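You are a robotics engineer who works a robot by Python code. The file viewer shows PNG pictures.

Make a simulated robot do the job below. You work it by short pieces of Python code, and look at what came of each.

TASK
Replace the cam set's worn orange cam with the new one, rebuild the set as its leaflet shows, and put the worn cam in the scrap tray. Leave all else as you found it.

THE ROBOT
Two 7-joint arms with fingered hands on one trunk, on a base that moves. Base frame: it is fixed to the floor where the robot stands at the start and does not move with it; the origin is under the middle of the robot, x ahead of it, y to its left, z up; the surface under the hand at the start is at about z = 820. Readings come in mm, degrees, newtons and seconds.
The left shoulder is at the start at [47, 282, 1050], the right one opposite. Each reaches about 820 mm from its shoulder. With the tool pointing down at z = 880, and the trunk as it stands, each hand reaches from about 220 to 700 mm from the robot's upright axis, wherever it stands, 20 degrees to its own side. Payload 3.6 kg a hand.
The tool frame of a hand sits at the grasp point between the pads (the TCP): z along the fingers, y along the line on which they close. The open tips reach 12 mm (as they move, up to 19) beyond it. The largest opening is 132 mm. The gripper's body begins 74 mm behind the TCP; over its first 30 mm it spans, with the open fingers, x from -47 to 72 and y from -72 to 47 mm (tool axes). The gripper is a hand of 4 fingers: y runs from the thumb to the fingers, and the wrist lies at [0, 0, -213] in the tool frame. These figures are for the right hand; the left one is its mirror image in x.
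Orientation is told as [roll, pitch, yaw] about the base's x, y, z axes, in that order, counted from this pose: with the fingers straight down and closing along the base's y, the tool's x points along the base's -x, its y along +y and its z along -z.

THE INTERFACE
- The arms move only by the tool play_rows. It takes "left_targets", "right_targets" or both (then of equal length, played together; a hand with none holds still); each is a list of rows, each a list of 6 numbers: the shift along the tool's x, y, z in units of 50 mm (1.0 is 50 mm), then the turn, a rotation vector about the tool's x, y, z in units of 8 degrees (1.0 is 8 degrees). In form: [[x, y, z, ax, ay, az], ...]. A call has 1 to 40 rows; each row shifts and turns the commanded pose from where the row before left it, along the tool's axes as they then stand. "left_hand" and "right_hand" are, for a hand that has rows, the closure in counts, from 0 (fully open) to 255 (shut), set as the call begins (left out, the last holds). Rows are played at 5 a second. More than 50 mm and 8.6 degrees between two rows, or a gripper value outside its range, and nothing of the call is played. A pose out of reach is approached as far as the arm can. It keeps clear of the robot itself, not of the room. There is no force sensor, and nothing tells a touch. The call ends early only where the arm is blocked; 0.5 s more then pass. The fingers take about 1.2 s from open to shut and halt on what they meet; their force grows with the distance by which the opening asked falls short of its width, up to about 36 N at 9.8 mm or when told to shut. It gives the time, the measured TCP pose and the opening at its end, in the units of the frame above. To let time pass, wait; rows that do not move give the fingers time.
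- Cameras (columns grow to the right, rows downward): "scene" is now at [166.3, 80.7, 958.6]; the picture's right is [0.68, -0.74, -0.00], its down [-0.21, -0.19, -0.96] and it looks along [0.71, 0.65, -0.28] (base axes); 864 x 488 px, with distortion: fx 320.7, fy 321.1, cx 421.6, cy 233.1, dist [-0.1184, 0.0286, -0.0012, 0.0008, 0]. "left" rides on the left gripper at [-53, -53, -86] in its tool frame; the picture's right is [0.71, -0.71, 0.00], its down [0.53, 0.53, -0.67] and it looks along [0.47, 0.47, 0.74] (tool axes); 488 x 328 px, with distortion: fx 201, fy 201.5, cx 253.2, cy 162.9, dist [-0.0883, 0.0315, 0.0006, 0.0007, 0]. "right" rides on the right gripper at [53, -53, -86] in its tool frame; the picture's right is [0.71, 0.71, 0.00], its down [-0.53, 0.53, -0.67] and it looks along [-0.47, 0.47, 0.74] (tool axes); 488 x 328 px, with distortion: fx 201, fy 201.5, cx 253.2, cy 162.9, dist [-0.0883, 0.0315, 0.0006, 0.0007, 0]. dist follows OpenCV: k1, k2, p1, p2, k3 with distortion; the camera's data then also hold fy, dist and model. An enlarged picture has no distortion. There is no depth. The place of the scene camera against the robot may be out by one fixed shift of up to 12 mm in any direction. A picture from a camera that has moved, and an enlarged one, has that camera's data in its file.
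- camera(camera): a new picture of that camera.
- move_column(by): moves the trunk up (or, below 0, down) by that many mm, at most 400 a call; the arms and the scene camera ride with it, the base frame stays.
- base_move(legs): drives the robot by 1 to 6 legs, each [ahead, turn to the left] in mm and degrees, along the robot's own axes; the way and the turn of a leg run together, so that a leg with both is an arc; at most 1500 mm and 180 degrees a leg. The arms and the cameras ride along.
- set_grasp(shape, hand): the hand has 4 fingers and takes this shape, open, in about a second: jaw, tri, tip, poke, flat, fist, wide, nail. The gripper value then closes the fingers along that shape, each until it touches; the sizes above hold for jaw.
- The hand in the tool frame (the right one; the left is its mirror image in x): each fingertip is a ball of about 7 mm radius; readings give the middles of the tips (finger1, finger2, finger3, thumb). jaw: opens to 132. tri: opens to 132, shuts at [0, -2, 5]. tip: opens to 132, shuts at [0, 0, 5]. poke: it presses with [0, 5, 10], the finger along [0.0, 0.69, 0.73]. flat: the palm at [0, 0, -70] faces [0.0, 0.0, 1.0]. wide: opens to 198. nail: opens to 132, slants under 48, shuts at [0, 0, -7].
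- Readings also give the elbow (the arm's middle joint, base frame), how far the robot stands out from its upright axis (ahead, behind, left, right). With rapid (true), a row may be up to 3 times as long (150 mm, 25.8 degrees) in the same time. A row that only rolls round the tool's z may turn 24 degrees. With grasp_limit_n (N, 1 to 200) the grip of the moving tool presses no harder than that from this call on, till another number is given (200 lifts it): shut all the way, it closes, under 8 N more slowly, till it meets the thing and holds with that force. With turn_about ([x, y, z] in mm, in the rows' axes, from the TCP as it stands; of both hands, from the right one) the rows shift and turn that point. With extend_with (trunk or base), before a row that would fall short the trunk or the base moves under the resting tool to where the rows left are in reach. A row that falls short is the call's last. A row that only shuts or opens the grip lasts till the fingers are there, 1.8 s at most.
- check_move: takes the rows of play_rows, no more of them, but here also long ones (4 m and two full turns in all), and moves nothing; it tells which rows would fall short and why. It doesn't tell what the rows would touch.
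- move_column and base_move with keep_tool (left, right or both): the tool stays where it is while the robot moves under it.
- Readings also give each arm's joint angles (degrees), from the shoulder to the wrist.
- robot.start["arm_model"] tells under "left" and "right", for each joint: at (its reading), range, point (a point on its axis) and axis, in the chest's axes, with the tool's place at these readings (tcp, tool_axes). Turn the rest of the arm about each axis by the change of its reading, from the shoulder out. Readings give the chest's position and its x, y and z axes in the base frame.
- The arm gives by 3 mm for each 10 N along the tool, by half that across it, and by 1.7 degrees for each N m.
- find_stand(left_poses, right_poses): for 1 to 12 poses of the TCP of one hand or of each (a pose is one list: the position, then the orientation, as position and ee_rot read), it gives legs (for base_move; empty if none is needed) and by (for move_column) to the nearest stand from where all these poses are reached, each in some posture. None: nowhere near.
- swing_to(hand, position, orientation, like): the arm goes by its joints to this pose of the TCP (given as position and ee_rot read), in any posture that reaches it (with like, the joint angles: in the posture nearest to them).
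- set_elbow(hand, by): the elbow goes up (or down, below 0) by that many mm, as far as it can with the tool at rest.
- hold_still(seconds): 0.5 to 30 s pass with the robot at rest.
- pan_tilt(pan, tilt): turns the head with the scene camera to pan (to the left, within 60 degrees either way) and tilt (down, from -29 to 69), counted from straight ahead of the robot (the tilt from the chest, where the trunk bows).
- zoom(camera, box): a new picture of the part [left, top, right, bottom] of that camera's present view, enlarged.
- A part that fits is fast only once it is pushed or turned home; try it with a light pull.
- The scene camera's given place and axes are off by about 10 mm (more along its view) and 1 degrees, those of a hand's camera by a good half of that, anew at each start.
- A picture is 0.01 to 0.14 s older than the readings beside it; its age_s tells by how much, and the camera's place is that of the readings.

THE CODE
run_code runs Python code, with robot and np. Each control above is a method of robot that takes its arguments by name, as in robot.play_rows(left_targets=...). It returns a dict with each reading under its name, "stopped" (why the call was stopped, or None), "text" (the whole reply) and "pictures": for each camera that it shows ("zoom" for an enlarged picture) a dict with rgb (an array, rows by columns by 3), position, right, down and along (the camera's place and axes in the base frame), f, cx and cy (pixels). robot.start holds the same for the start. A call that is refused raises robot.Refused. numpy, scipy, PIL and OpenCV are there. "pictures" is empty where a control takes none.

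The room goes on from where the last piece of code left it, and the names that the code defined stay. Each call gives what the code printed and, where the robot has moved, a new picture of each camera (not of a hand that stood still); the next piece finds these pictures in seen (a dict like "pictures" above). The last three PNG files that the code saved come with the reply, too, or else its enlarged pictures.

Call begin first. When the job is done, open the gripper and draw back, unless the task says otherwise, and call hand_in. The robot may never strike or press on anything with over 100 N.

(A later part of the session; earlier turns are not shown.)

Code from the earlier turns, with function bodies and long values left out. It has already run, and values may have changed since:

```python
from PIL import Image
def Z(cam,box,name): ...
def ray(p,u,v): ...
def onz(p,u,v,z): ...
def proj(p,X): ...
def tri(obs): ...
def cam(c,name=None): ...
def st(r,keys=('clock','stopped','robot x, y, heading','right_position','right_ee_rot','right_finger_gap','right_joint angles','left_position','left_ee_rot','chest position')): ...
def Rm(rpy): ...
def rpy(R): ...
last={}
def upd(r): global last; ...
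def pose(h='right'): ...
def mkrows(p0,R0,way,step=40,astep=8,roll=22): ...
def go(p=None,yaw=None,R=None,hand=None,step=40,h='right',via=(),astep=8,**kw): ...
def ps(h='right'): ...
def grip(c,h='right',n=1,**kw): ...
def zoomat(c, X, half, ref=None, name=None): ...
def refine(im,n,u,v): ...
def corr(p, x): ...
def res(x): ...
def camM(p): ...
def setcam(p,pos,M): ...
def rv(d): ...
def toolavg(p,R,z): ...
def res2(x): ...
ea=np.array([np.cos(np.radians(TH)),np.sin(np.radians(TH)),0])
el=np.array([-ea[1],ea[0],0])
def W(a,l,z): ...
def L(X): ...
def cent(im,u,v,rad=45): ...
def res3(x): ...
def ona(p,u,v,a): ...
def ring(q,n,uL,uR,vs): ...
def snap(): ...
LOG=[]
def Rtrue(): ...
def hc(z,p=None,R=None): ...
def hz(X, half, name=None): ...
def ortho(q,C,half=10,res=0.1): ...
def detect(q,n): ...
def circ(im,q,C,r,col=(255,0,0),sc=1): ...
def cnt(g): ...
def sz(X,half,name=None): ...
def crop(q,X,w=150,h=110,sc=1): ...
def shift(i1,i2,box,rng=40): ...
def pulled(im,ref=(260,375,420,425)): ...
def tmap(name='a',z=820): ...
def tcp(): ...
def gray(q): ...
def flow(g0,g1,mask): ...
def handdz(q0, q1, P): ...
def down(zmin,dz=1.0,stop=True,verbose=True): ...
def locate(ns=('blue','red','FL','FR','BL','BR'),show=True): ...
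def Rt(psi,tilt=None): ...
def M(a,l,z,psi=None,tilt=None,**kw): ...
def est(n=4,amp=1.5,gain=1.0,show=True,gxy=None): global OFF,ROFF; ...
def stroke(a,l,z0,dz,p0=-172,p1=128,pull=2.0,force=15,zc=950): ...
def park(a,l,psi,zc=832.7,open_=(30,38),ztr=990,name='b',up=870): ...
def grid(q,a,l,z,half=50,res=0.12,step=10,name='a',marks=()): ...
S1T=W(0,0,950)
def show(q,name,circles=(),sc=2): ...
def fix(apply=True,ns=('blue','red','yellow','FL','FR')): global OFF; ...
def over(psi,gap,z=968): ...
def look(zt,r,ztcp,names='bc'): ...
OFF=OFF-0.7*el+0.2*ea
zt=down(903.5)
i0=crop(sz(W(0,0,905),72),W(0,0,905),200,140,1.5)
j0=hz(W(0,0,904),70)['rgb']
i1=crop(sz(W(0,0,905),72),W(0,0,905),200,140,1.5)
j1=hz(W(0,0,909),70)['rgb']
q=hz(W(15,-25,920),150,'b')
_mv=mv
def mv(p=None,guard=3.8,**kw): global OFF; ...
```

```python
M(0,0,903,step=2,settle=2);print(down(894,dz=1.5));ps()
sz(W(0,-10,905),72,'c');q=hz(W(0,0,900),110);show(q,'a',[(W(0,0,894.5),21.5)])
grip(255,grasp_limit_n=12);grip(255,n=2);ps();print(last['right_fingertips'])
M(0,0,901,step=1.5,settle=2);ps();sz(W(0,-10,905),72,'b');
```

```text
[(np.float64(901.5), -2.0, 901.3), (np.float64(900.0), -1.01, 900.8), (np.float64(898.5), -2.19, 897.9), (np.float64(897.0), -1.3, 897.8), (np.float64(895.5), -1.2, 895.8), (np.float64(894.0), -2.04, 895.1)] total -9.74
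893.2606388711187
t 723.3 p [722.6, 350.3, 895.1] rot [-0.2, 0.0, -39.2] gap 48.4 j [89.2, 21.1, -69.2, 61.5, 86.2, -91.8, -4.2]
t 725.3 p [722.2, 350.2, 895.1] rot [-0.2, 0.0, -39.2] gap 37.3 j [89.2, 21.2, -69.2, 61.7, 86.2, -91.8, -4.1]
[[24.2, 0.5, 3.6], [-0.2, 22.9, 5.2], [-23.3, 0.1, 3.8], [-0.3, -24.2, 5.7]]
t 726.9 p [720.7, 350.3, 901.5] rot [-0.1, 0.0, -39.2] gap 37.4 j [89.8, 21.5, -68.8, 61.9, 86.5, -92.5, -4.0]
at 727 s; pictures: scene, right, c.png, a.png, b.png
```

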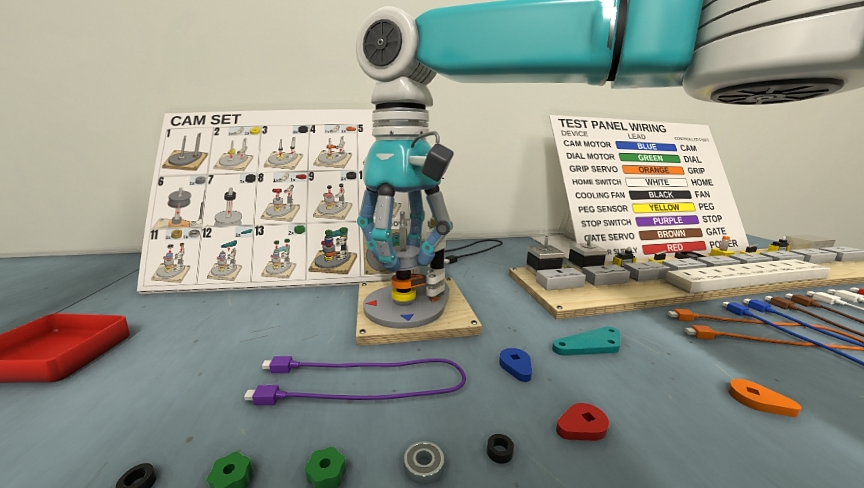

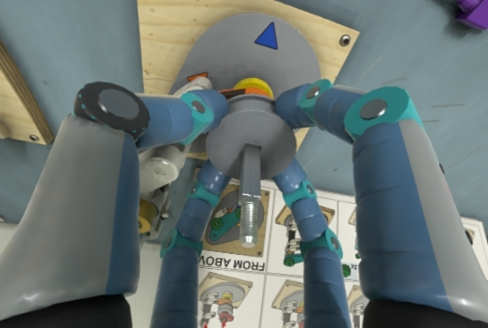

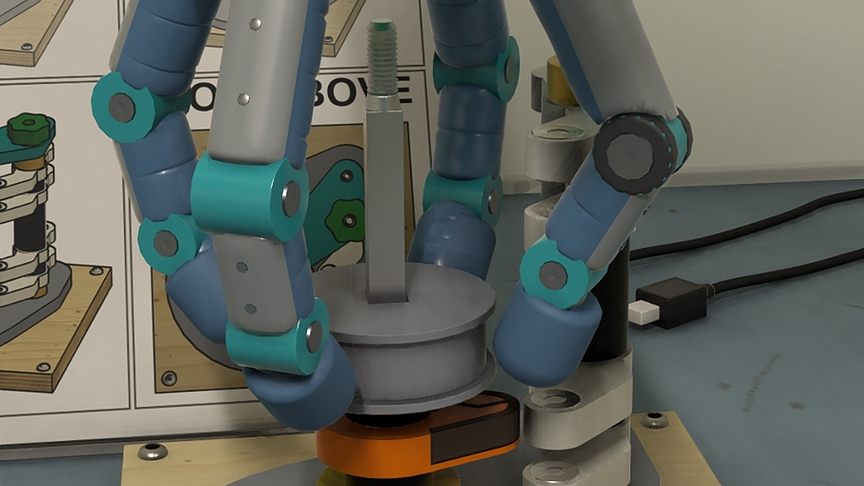

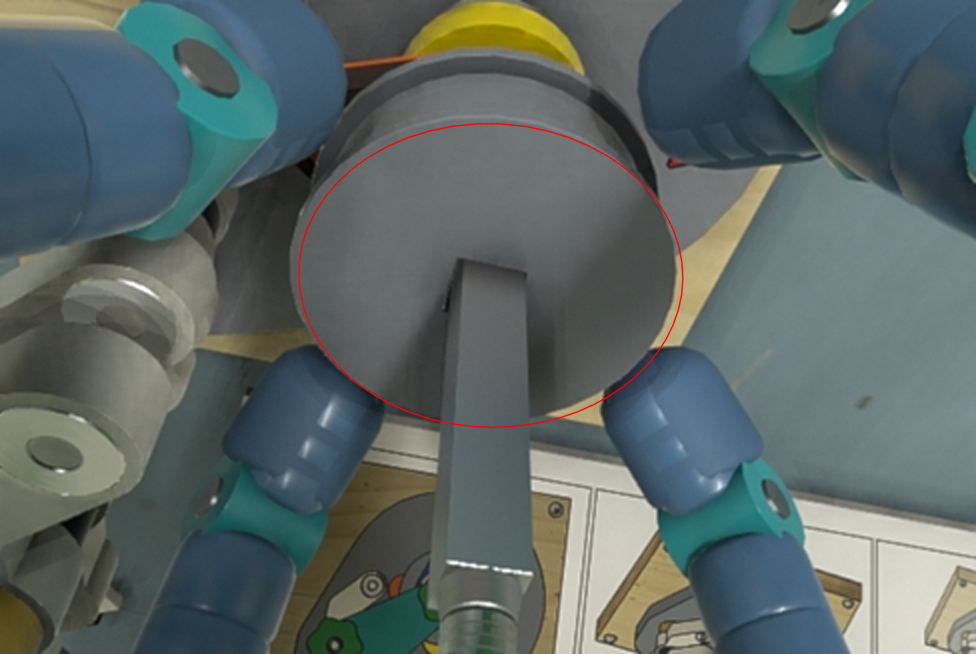

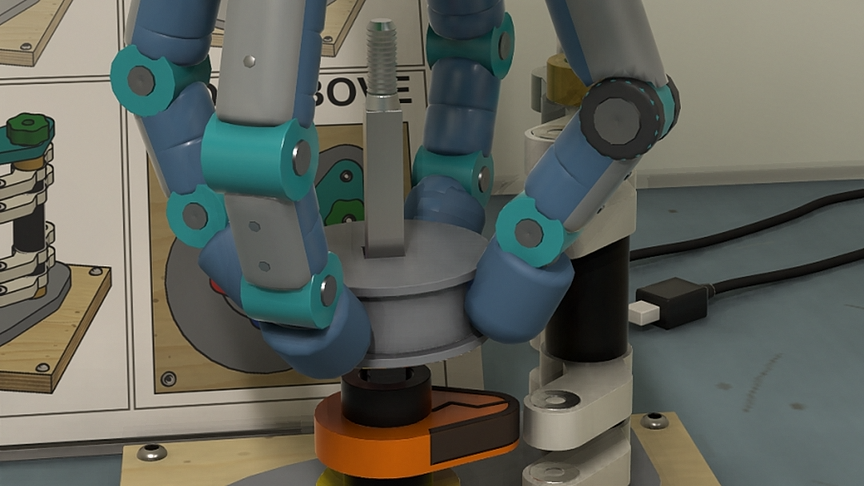

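```python
M(0,0,970,step=2.5,settle=2);ps();M(0,0,980)
q=hz(W(0,0,981),100);grid(q,0,0,981.5,half=28,res=0.1,step=5,name='a',marks=[(0,0,21.5)])
M(0,0,995)
q=park(-185,-195,-30,zc=834.3,open_=(45,54),up=870,name=None,ztr=995);grid(q,-185,-195,836,half=30,res=0.1,step=5,name='b')
sz(W(0,-10,895),100,'c');
```

```text
t 733.4 p [721.9, 348.6, 971.7] rot [-0.1, 0.0, -39.1] gap 37.6 j [95.6, 22.6, -65.0, 60.1, 89.4, -99.1, -4.7]
est [-0.26  0.84  0.9  -0.02  0.02  0.3 ]
at 749 s; pictures: scene, right, a.png, b.png, c.png
```

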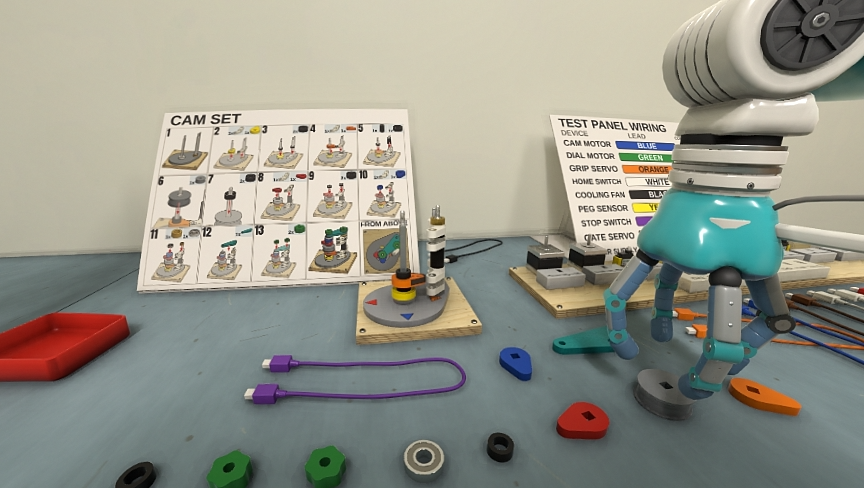

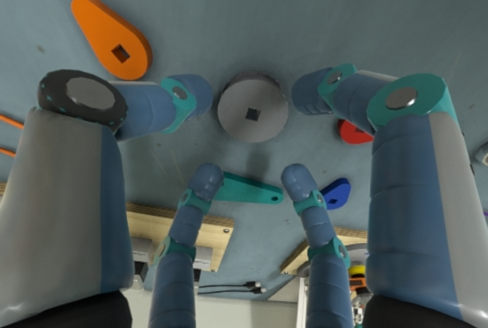

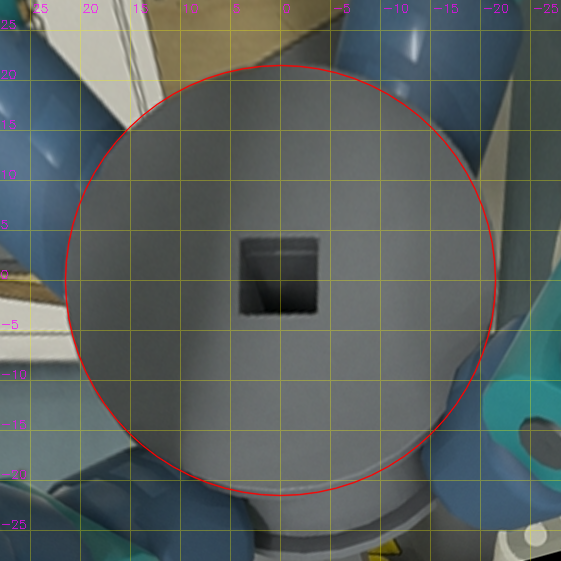

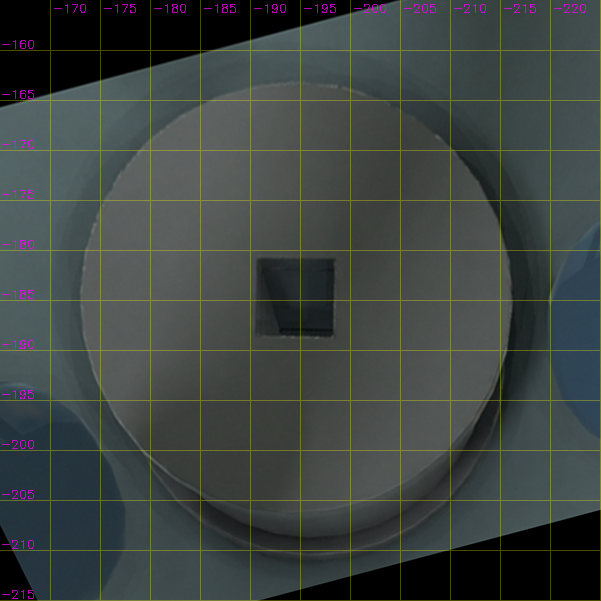

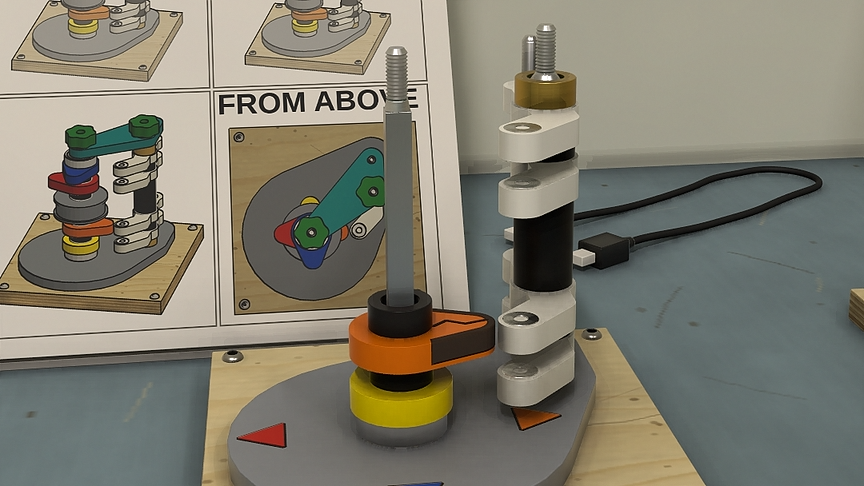

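```python
over(-31,26)
M(0,0,935,step=6);M(0,0,900,step=4,settle=2);est(gxy=0);M(0,0,890,step=2,settle=2);ps()
q=hz(W(0,0,883),80);show(q,'b',[(S1T,2),(W(0,0,878.5),8.8)]);sz(W(0,-10,915),110,'c');
```

```text
est [-0.16 -1.05 -0.09 -0.03 -0.04 -0.22]
[('blue', [0.03, -0.93]), ('red', [0.04, -0.8]), ('FL', [0.3, -0.78])]
est [ 0.35 -0.06  0.69 -0.05 -0.06 -0.2 ]
t 764.1 p [722.0, 349.0, 890.3] rot [0.1, 0.0, -40.3] gap 26.7 j [89.3, 21.7, -70.6, 62.3, 87.1, -90.6, -2.8]
at 764 s; pictures: scene, right, b.png, c.png
```

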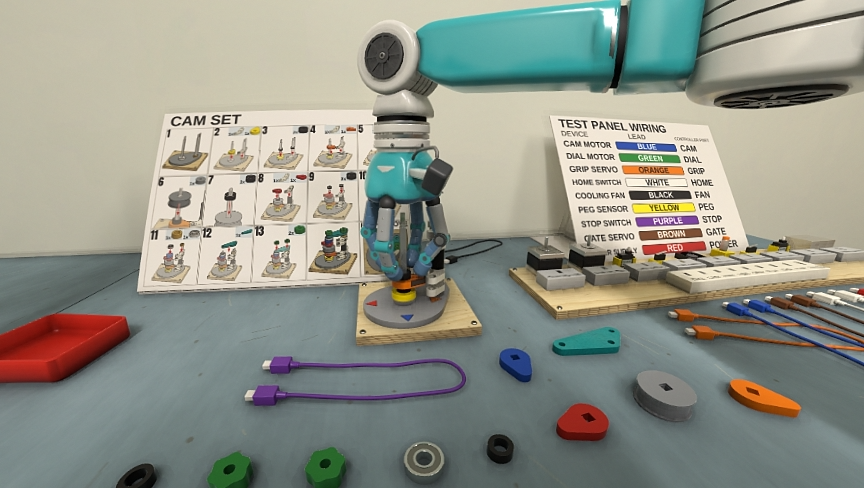

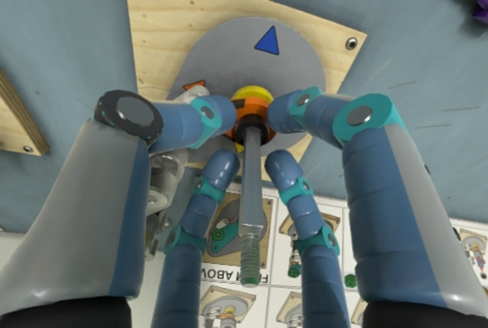

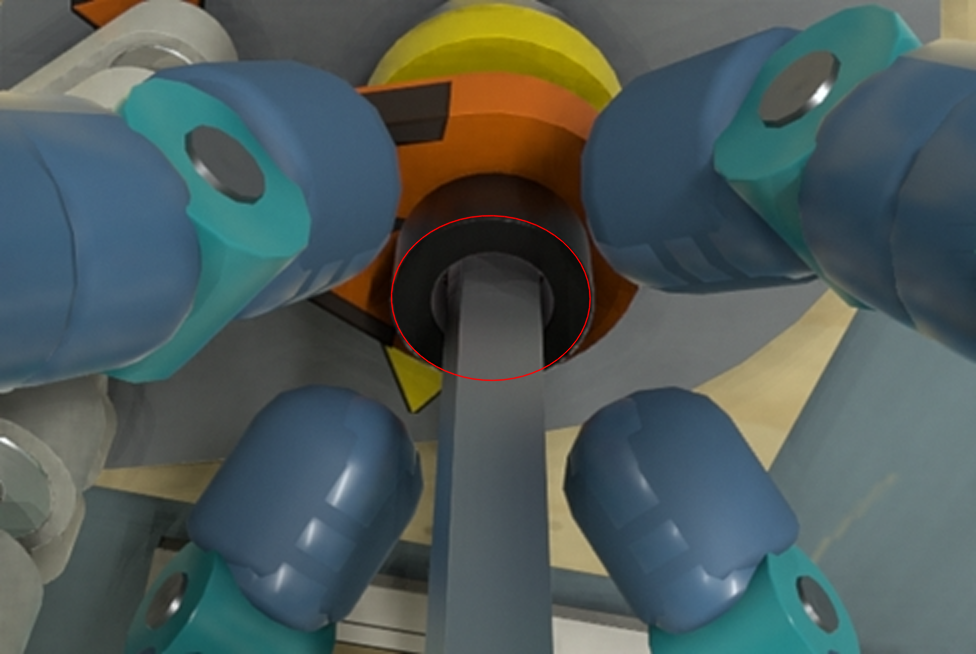

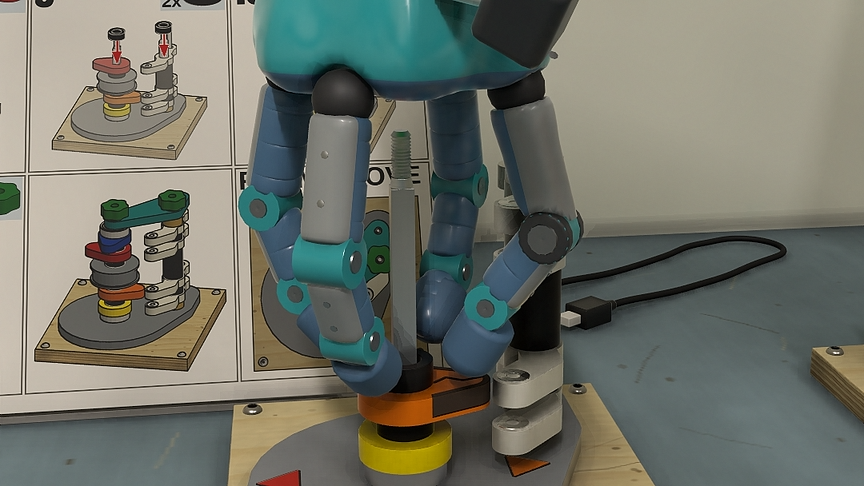

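```python
M(0,0,887,step=1.5,settle=2)
zt=down(880);print(zt)
grip(255,grasp_limit_n=8);grip(255,n=2);ps();print(last['right_fingertips'])
i0=crop(sz(W(0,0,880),72),W(0,0,880),200,140,1.5);sz(W(0,0,950),72,'c')
M(0,0,889,step=1,settle=2);ps();print(last['right_fingertips'])
i1=crop(sz(W(0,0,880),72),W(0,0,880),200,140,1.5)
Image.fromarray(np.hstack([i0,i1])).save('a.png')
```

```text
[(np.float64(886.0), 0.04, 886.1), (np.float64(885.0), -0.87, 885.1), (np.float64(884.0), -1.05, 884.5), (np.float64(883.0), -1.01, 884.2), (np.float64(882.0), -0.92, 881.7), (np.float64(881.0), -0.52, 881.2), (np.float64(880.0), 0.01, 882.3)] total -4.32
882.6831045273866
t 771.6 p [721.3, 348.1, 882.6] rot [0.0, -0.1, -40.0] gap 16.3 j [88.7, 21.1, -70.9, 61.5, 86.5, -90.0, -3.2]
[[16.7, -0.3, 5.3], [0.8, 15.1, 5.1], [-15.0, -0.6, 5.3], [-0.8, -11.6, 4.2]]
t 773.9 p [723.3, 348.4, 887.2] rot [0.2, 0.0, -40.0] gap 16.5 j [89.0, 21.5, -70.5, 62.0, 86.7, -90.5, -3.0]
[[16.7, -0.3, 5.3], [0.8, 15.1, 5.1], [-15.0, -0.6, 5.3], [0.1, -12.3, 5.1]]
at 774 s; pictures: scene, right, c.png, a.png
```

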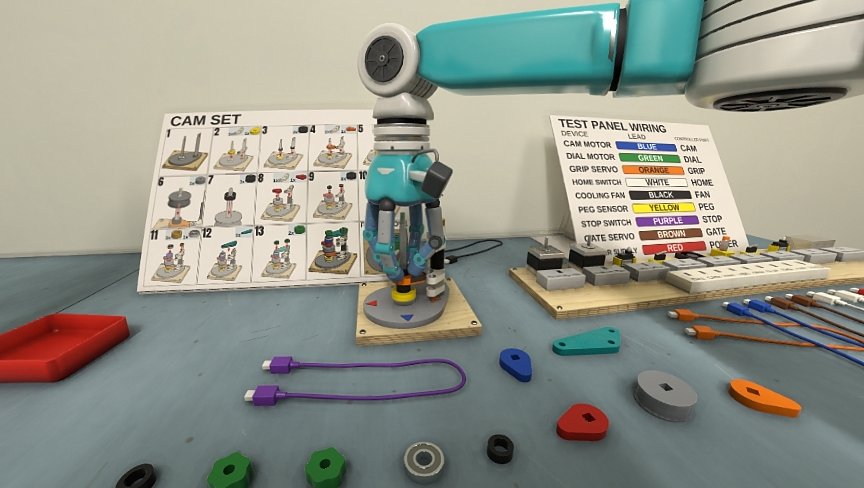

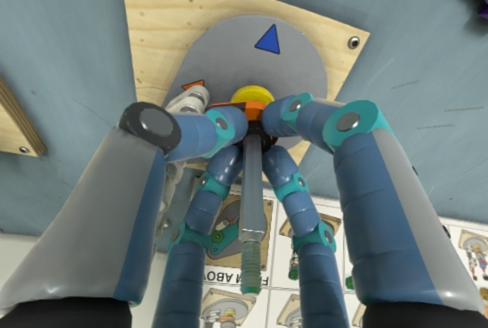

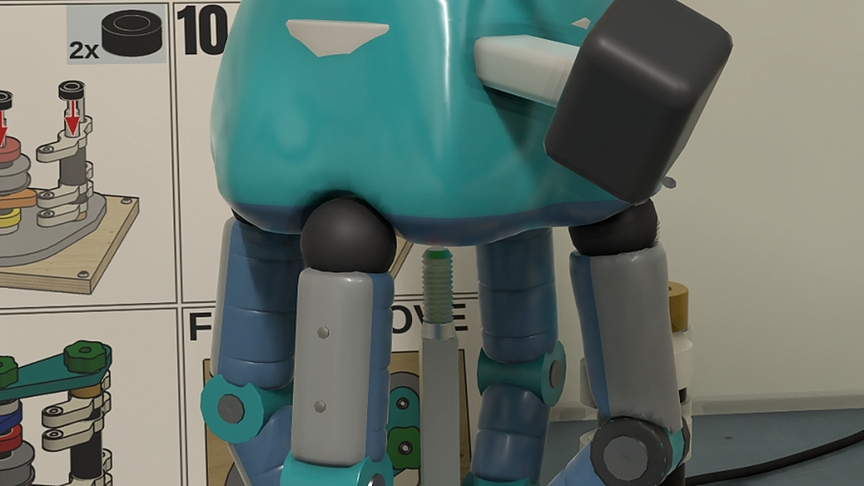

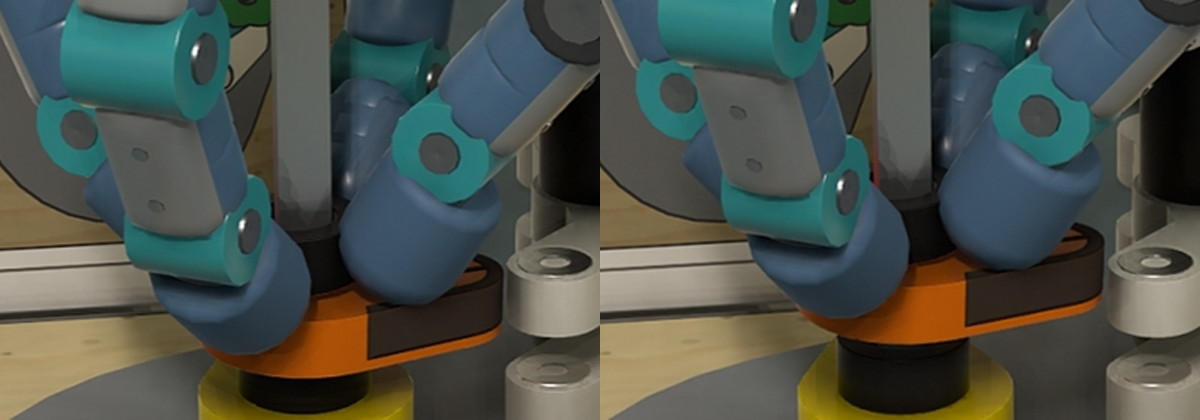

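```python
ims=[]
for z in (897,908,918):
    M(0,0,z,step=1.5,settle=2);ps();ims.append(crop(sz(W(0,-8,z-12),72),W(0,-8,z-12),200,140,1.5))
Image.fromarray(np.hstack(ims)).save('a.png');hz(W(0,0,910),90,'b');
```

```text
t 775.6 p [723.1, 348.2, 896.3] rot [0.2, 0.0, -40.0] gap 16.2 j [89.6, 21.8, -69.9, 62.2, 87.1, -91.2, -3.0]
t 777.7 p [722.6, 349.2, 907.7] rot [0.1, 0.0, -40.0] gap 16.2 j [90.6, 21.9, -69.3, 62.0, 87.6, -92.3, -3.0]
t 779.6 p [722.1, 348.5, 918.4] rot [0.2, 0.0, -40.0] gap 16.2 j [91.4, 22.2, -68.7, 61.9, 88.0, -93.3, -3.0]
at 780 s; pictures: scene, right, a.png, b.png
```

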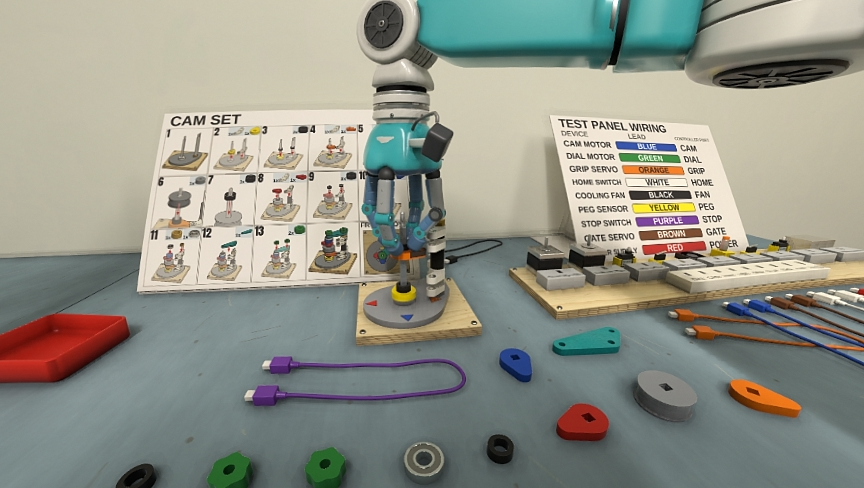

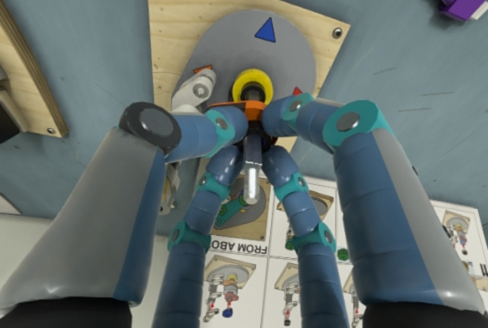

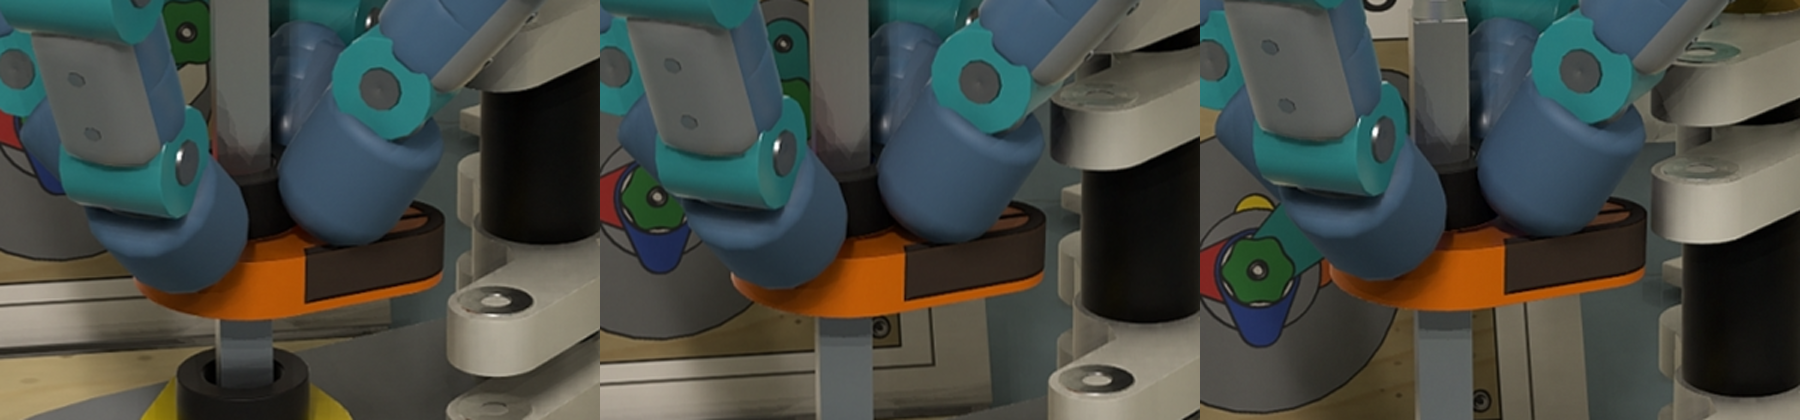

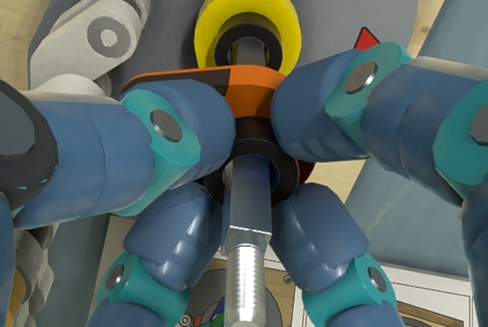

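```python
ims=[]
for z in (930,942,950):
    M(0,0,z,step=1.5,settle=2);ps();ims.append(crop(sz(W(0,-8,z-12),72),W(0,-8,z-12),200,140,1.5))
Image.fromarray(np.hstack(ims)).save('a.png');hz(W(0,0,940),90,'b');
```

```text
t 781.7 p [722.8, 348.8, 930.1] rot [0.2, 0.1, -40.0] gap 16.2 j [92.3, 22.5, -68.1, 61.9, 88.6, -94.4, -3.1]
t 783.8 p [723.3, 348.2, 941.5] rot [0.2, 0.1, -40.0] gap 16.1 j [93.2, 22.6, -67.4, 61.6, 89.0, -95.5, -3.2]
t 785.5 p [722.9, 348.7, 950.6] rot [0.1, 0.0, -40.1] gap 15.8 j [94.1, 22.5, -67.0, 60.9, 89.4, -96.4, -3.4]
at 786 s; pictures: scene, right, a.png, b.png
```

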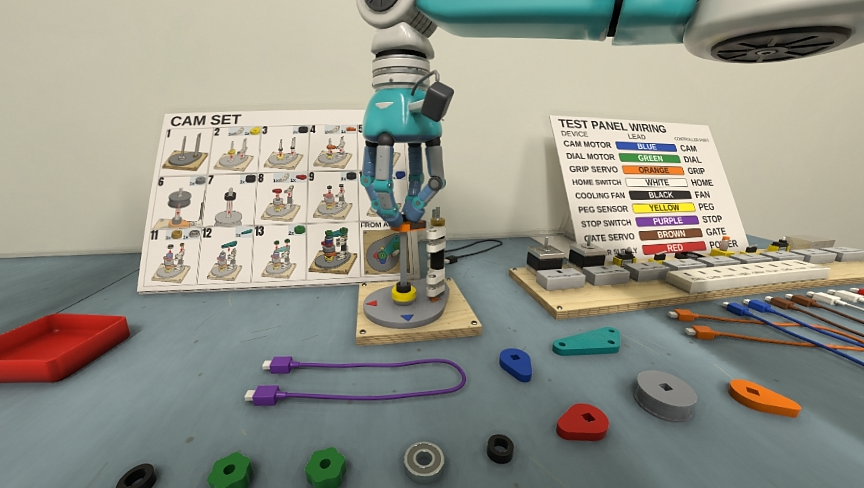

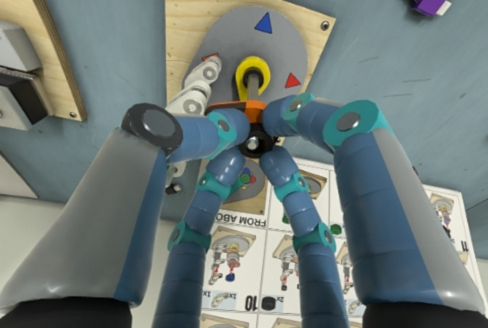

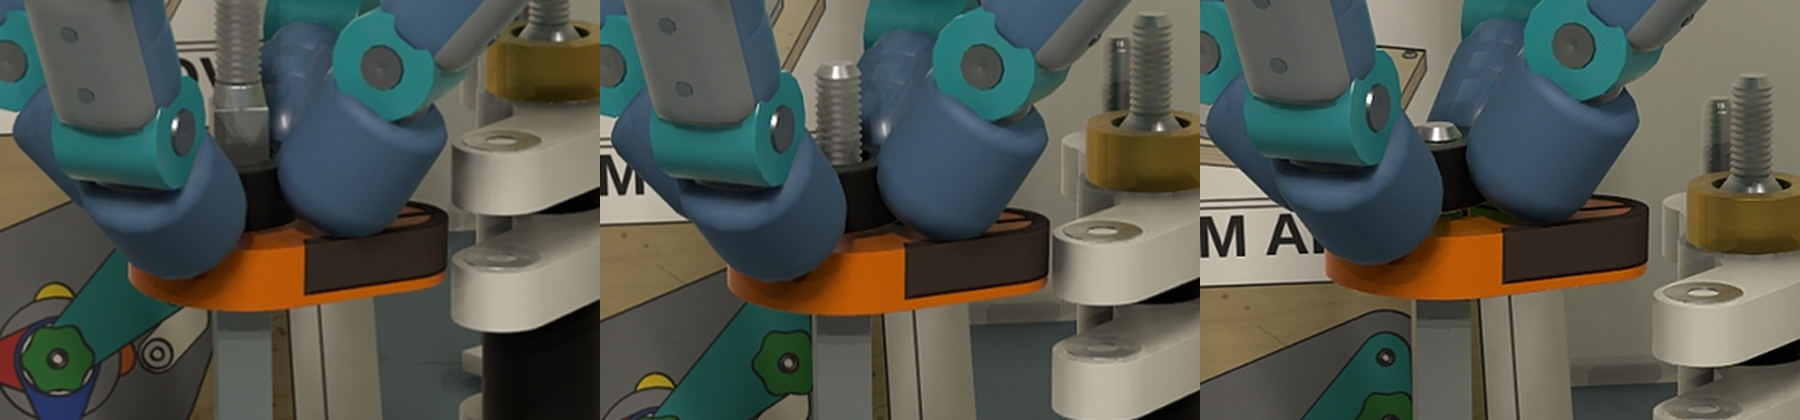

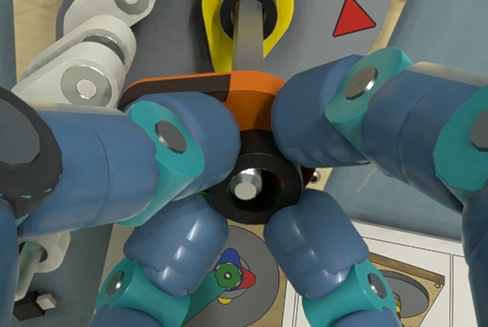

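```python
ims=[]
M(0,0,953.8,step=1,settle=2);ims.append(crop(sz(W(0,-8,938),72),W(0,-8,938),200,140,1.5));ps()
M(0,0,953.8,-41,astep=2,settle=2);ims.append(crop(sz(W(0,-8,938),72),W(0,-8,938),200,140,1.5));ps()
Image.fromarray(np.hstack(ims)).save('a.png');hz(W(0,0,940),90,'b');
```

```text
t 786.8 p [721.6, 349.8, 955.0] rot [0.1, 0.0, -40.1] gap 15.8 j [94.5, 22.5, -66.8, 60.8, 89.5, -96.7, -3.4]
t 788.3 p [721.6, 349.5, 955.2] rot [-0.1, 0.1, -50.5] gap 15.8 j [94.3, 22.4, -66.4, 60.5, 89.3, -97.1, 6.6]
at 788 s; pictures: scene, right, a.png, b.png
```

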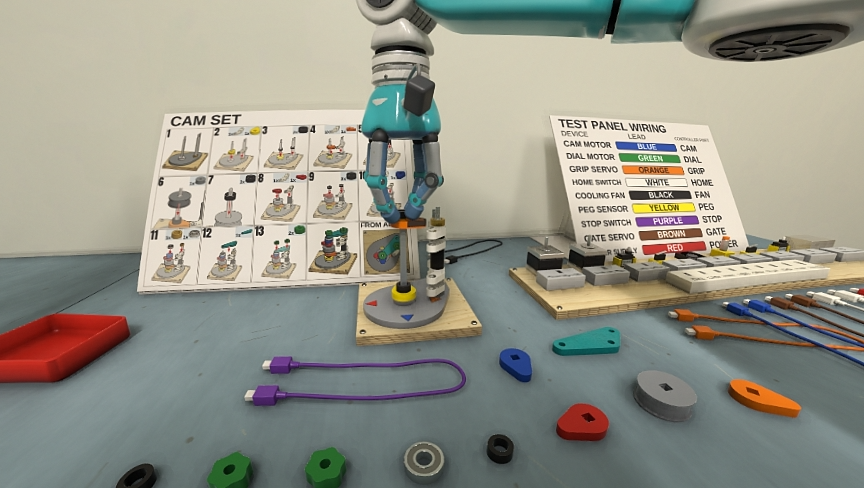

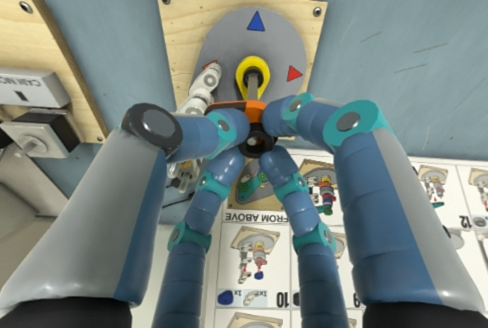

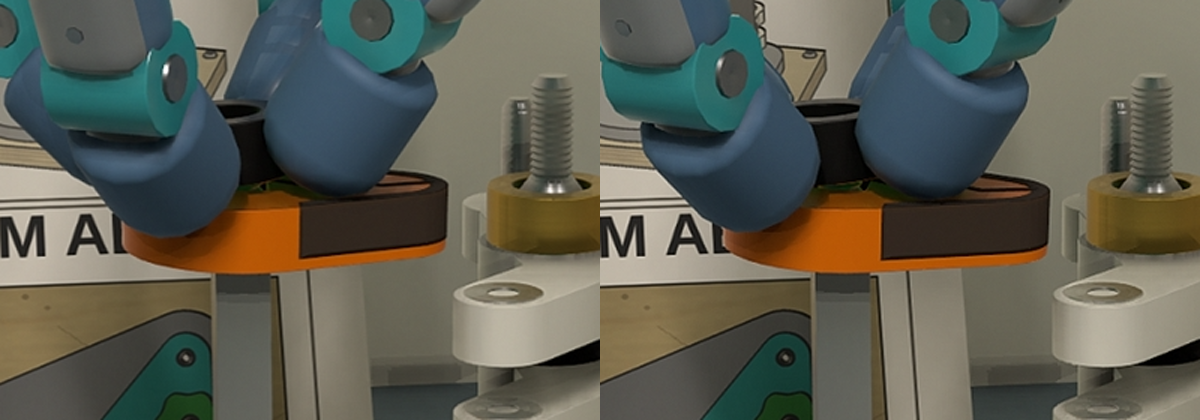

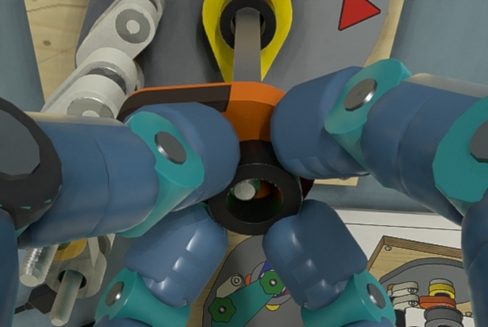

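```python
ims=[]
M(0,0,953.8,-76,astep=3,settle=2);ims.append(crop(sz(W(0,-8,938),72),W(0,-8,938),200,140,1.5));ps()
M(0,0,952.3,step=0.8,settle=2);ims.append(crop(sz(W(0,-8,938),72),W(0,-8,938),200,140,1.5));ps()
grip(cnt(24),n=2);grip(cnt(30));ims.append(crop(sz(W(0,-8,938),72),W(0,-8,938),200,140,1.5));ps()
Image.fromarray(np.hstack(ims)).save('a.png');hz(W(0,0,940),90,'b');
```

```text
t 791.2 p [722.8, 347.4, 954.1] rot [0.2, 0.0, -85.4] gap 15.8 j [95.5, 23.1, -67.5, 61.2, 90.6, -96.6, 42.0]
t 792.1 p [722.8, 347.1, 953.6] rot [0.2, 0.0, -85.3] gap 15.9 j [95.4, 23.1, -67.5, 61.2, 90.5, -96.6, 41.9]
t 794.5 p [721.5, 348.5, 952.7] rot [0.1, 0.0, -85.3] gap 30.9 j [95.2, 23.1, -67.5, 61.3, 90.4, -96.5, 42.0]
at 795 s; pictures: scene, right, a.png, b.png
```

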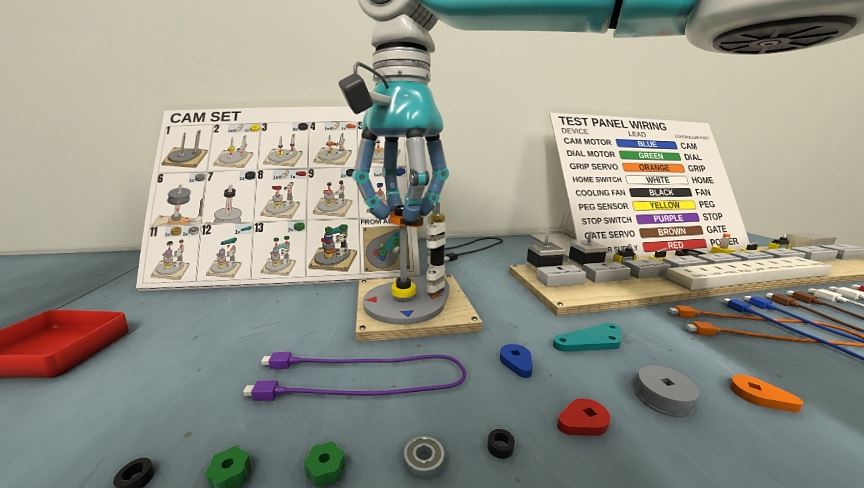

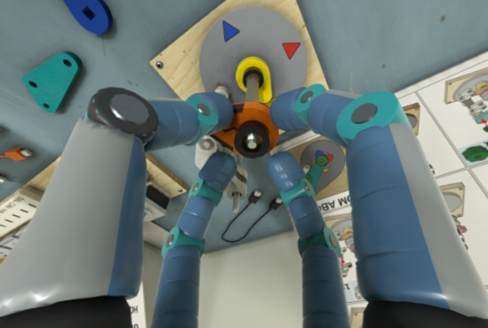

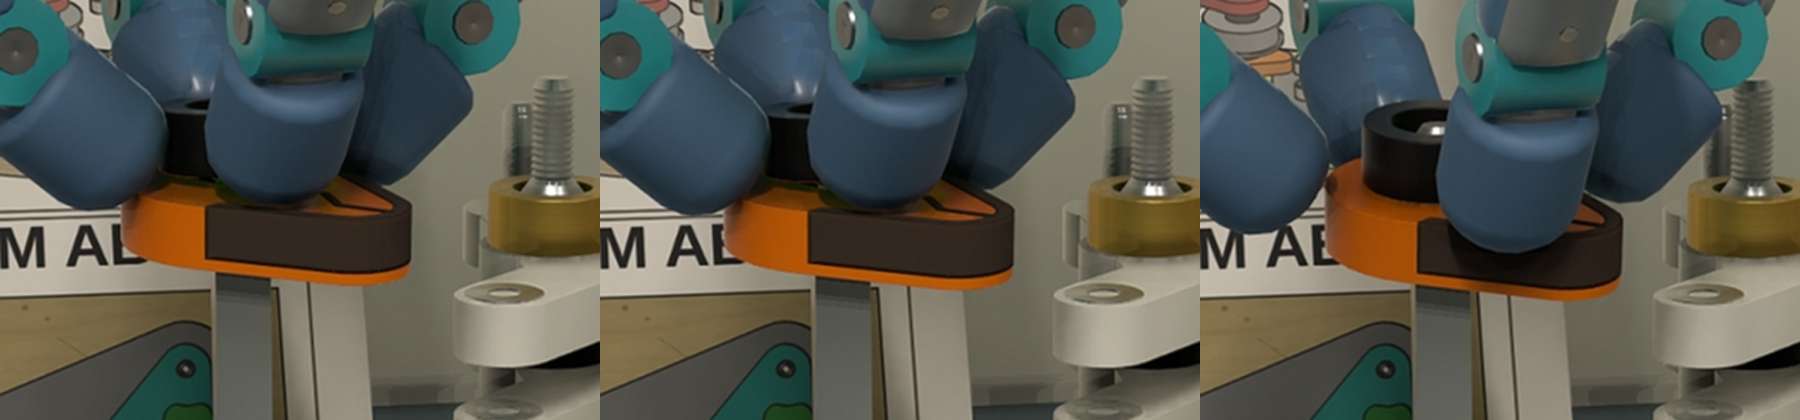

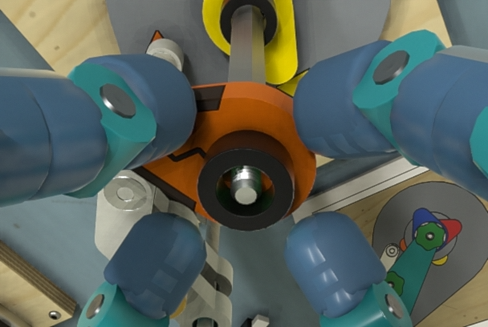

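```python
grip(cnt(42));M(0,0,958,-90,astep=4);est(gxy=0.5)
M(-0.5,-0.5,943.5,step=3,settle=2)
sz(W(0,-8,938),72,'a')
grip(255,grasp_limit_n=10);grip(255,n=2);ps();print(last['right_fingertips'])
M(-0.5,-0.5,948,step=1,settle=2);sz(W(0,-8,938),72,'c');hz(W(0,0,945),90,'b');
```

```text
est [ 0.52 -0.55  0.16  0.1  -0.02  0.1 ]
t 802.1 p [720.1, 347.9, 943.1] rot [0.0, 0.1, -99.3] gap 26.2 j [94.0, 23.0, -67.2, 61.9, 89.5, -96.3, 56.1]
[[19.3, -0.2, 4.9], [-0.4, 19.6, 5.9], [-20.5, 0.0, 5.3], [-0.5, -19.7, 4.4]]
at 804 s; pictures: scene, right, a.png, c.png, b.png
```

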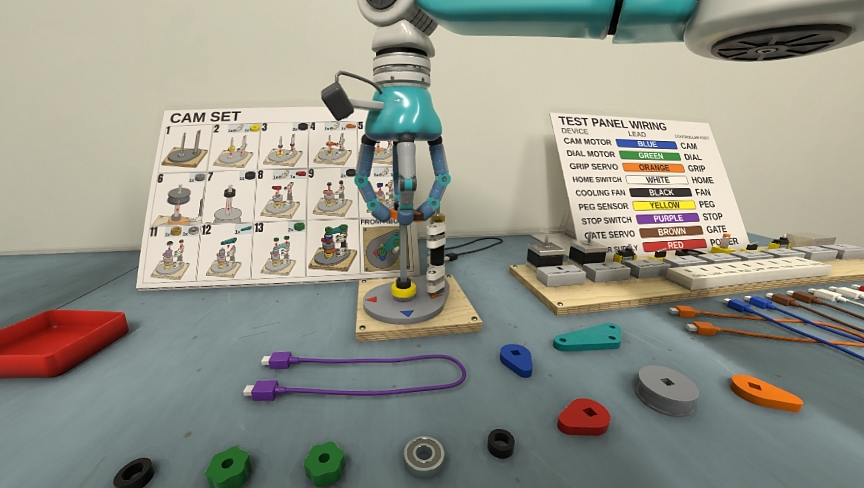

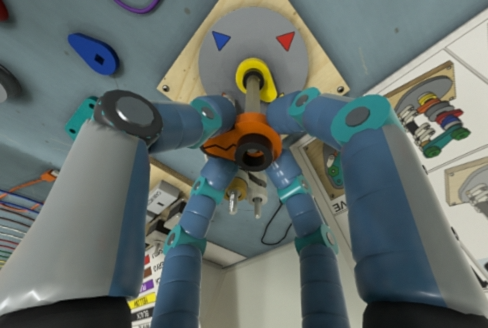

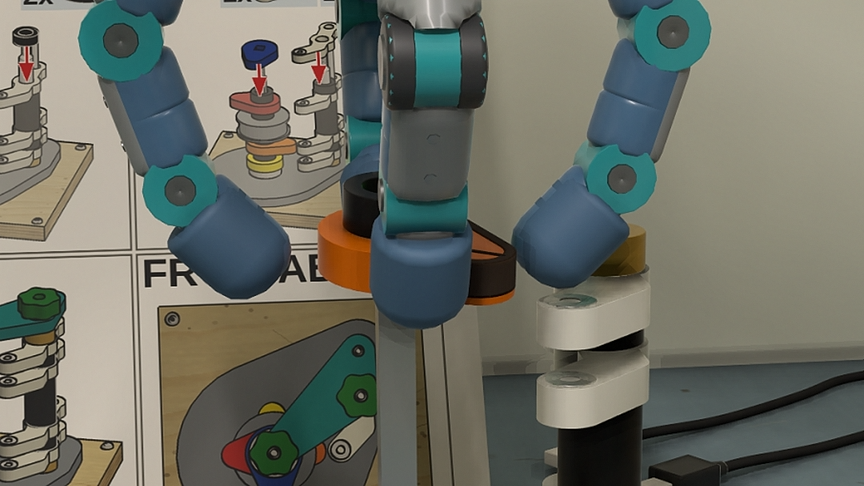

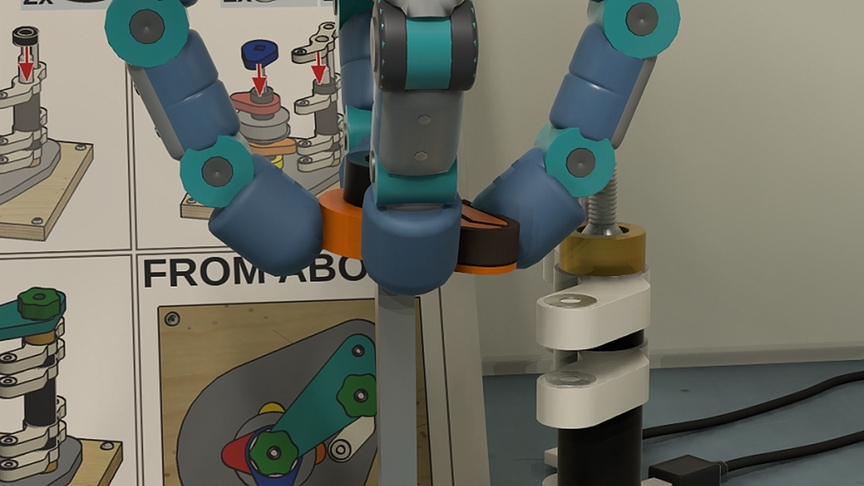

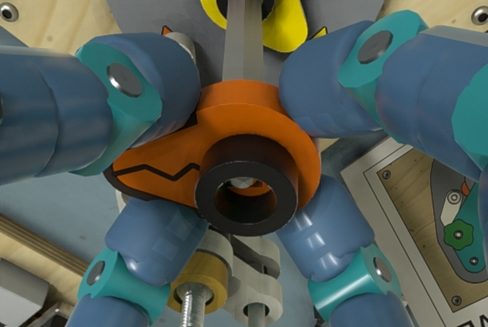

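```python
M(-0.5,-0.5,968,step=2,settle=2);j0=hz(W(0,0,968),90)['rgb']
M(-0.5,-0.5,985,step=5);M(-30,-128,985,-45,step=10,astep=4);M(-30,-128,858,step=10);est()
j1=hz(W(-30,-128,858),90)['rgb']
M(-30,-128,838,step=4);M(-30,-128,833,step=1.2,settle=2)
grip(cnt(31));grip(cnt(42));M(-30,-128,860,step=6)
Image.fromarray(np.hstack([j0,j1])).save('b.png')
q=hz(W(-30,-130,832),70);grid(q,-30,-132,836,half=28,res=0.08,step=5,name='a');sz(W(0,-10,895),100,'c');
```

```text
est [-0.48  0.17 -0.45  0.1   0.2   0.1 ]
at 825 s; pictures: scene, right, b.png, a.png, c.png
```

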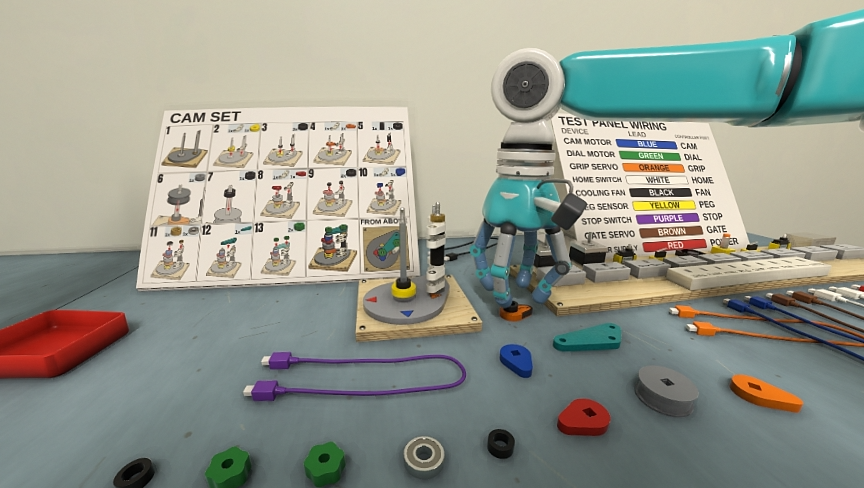

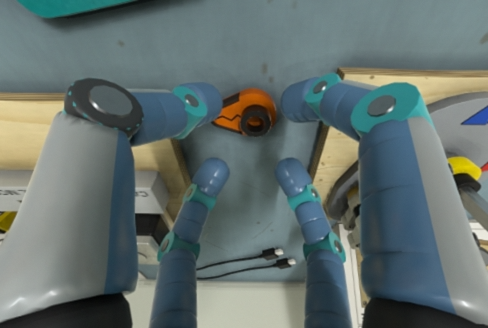

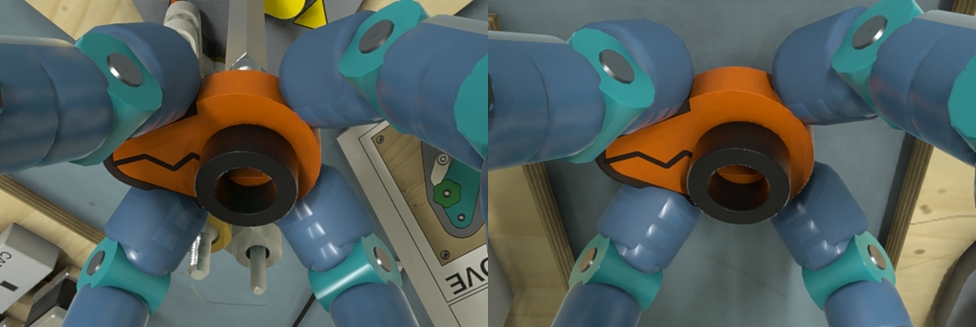

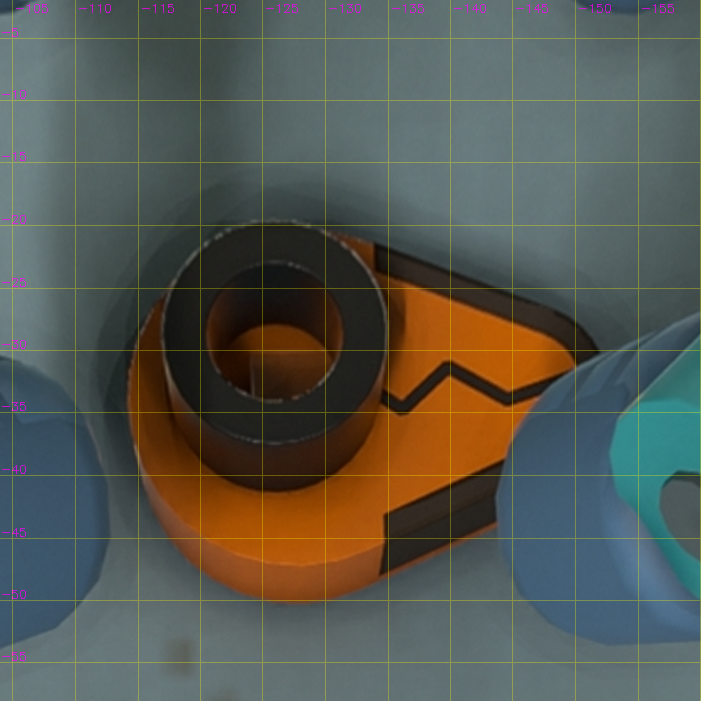

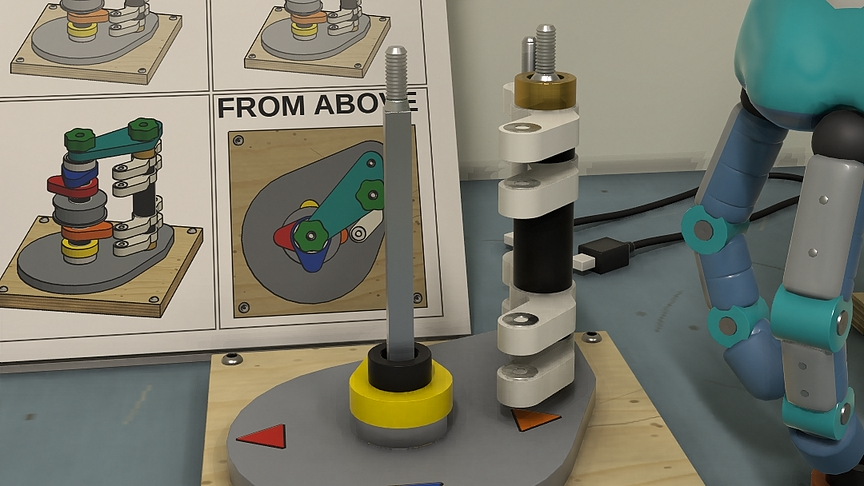

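```python
M(-30,-128,920);M(-192,-280,920,-100);M(-192,-280,870);est();ps()
q=hz(W(-195,-285,828),80,'b');grid(q,-195,-285,828,half=35,res=0.09,step=5,name='a');
```

```text
DEVIATION [-0.85  2.58 -3.9 ] ['clock: 829.4'] []
Traceback (most recent call last):
  File "code68", line 1, in <module>
    M(-30,-128,920);M(-192,-280,920,-100);M(-192,-280,870);est();ps()
                                                           ~~~^^
  File "code33", line 21, in est
    E.append(mv(p+[0,0,amp*((k+1)%2)],settle=1))
             ~~^^^^^^^^^^^^^^^^^^^^^^^^^^^^^^^^
  File "code57", line 8, in mv
    raise RuntimeError('deviation')
RuntimeError: deviation
at 829 s; pictures: scene, right
```

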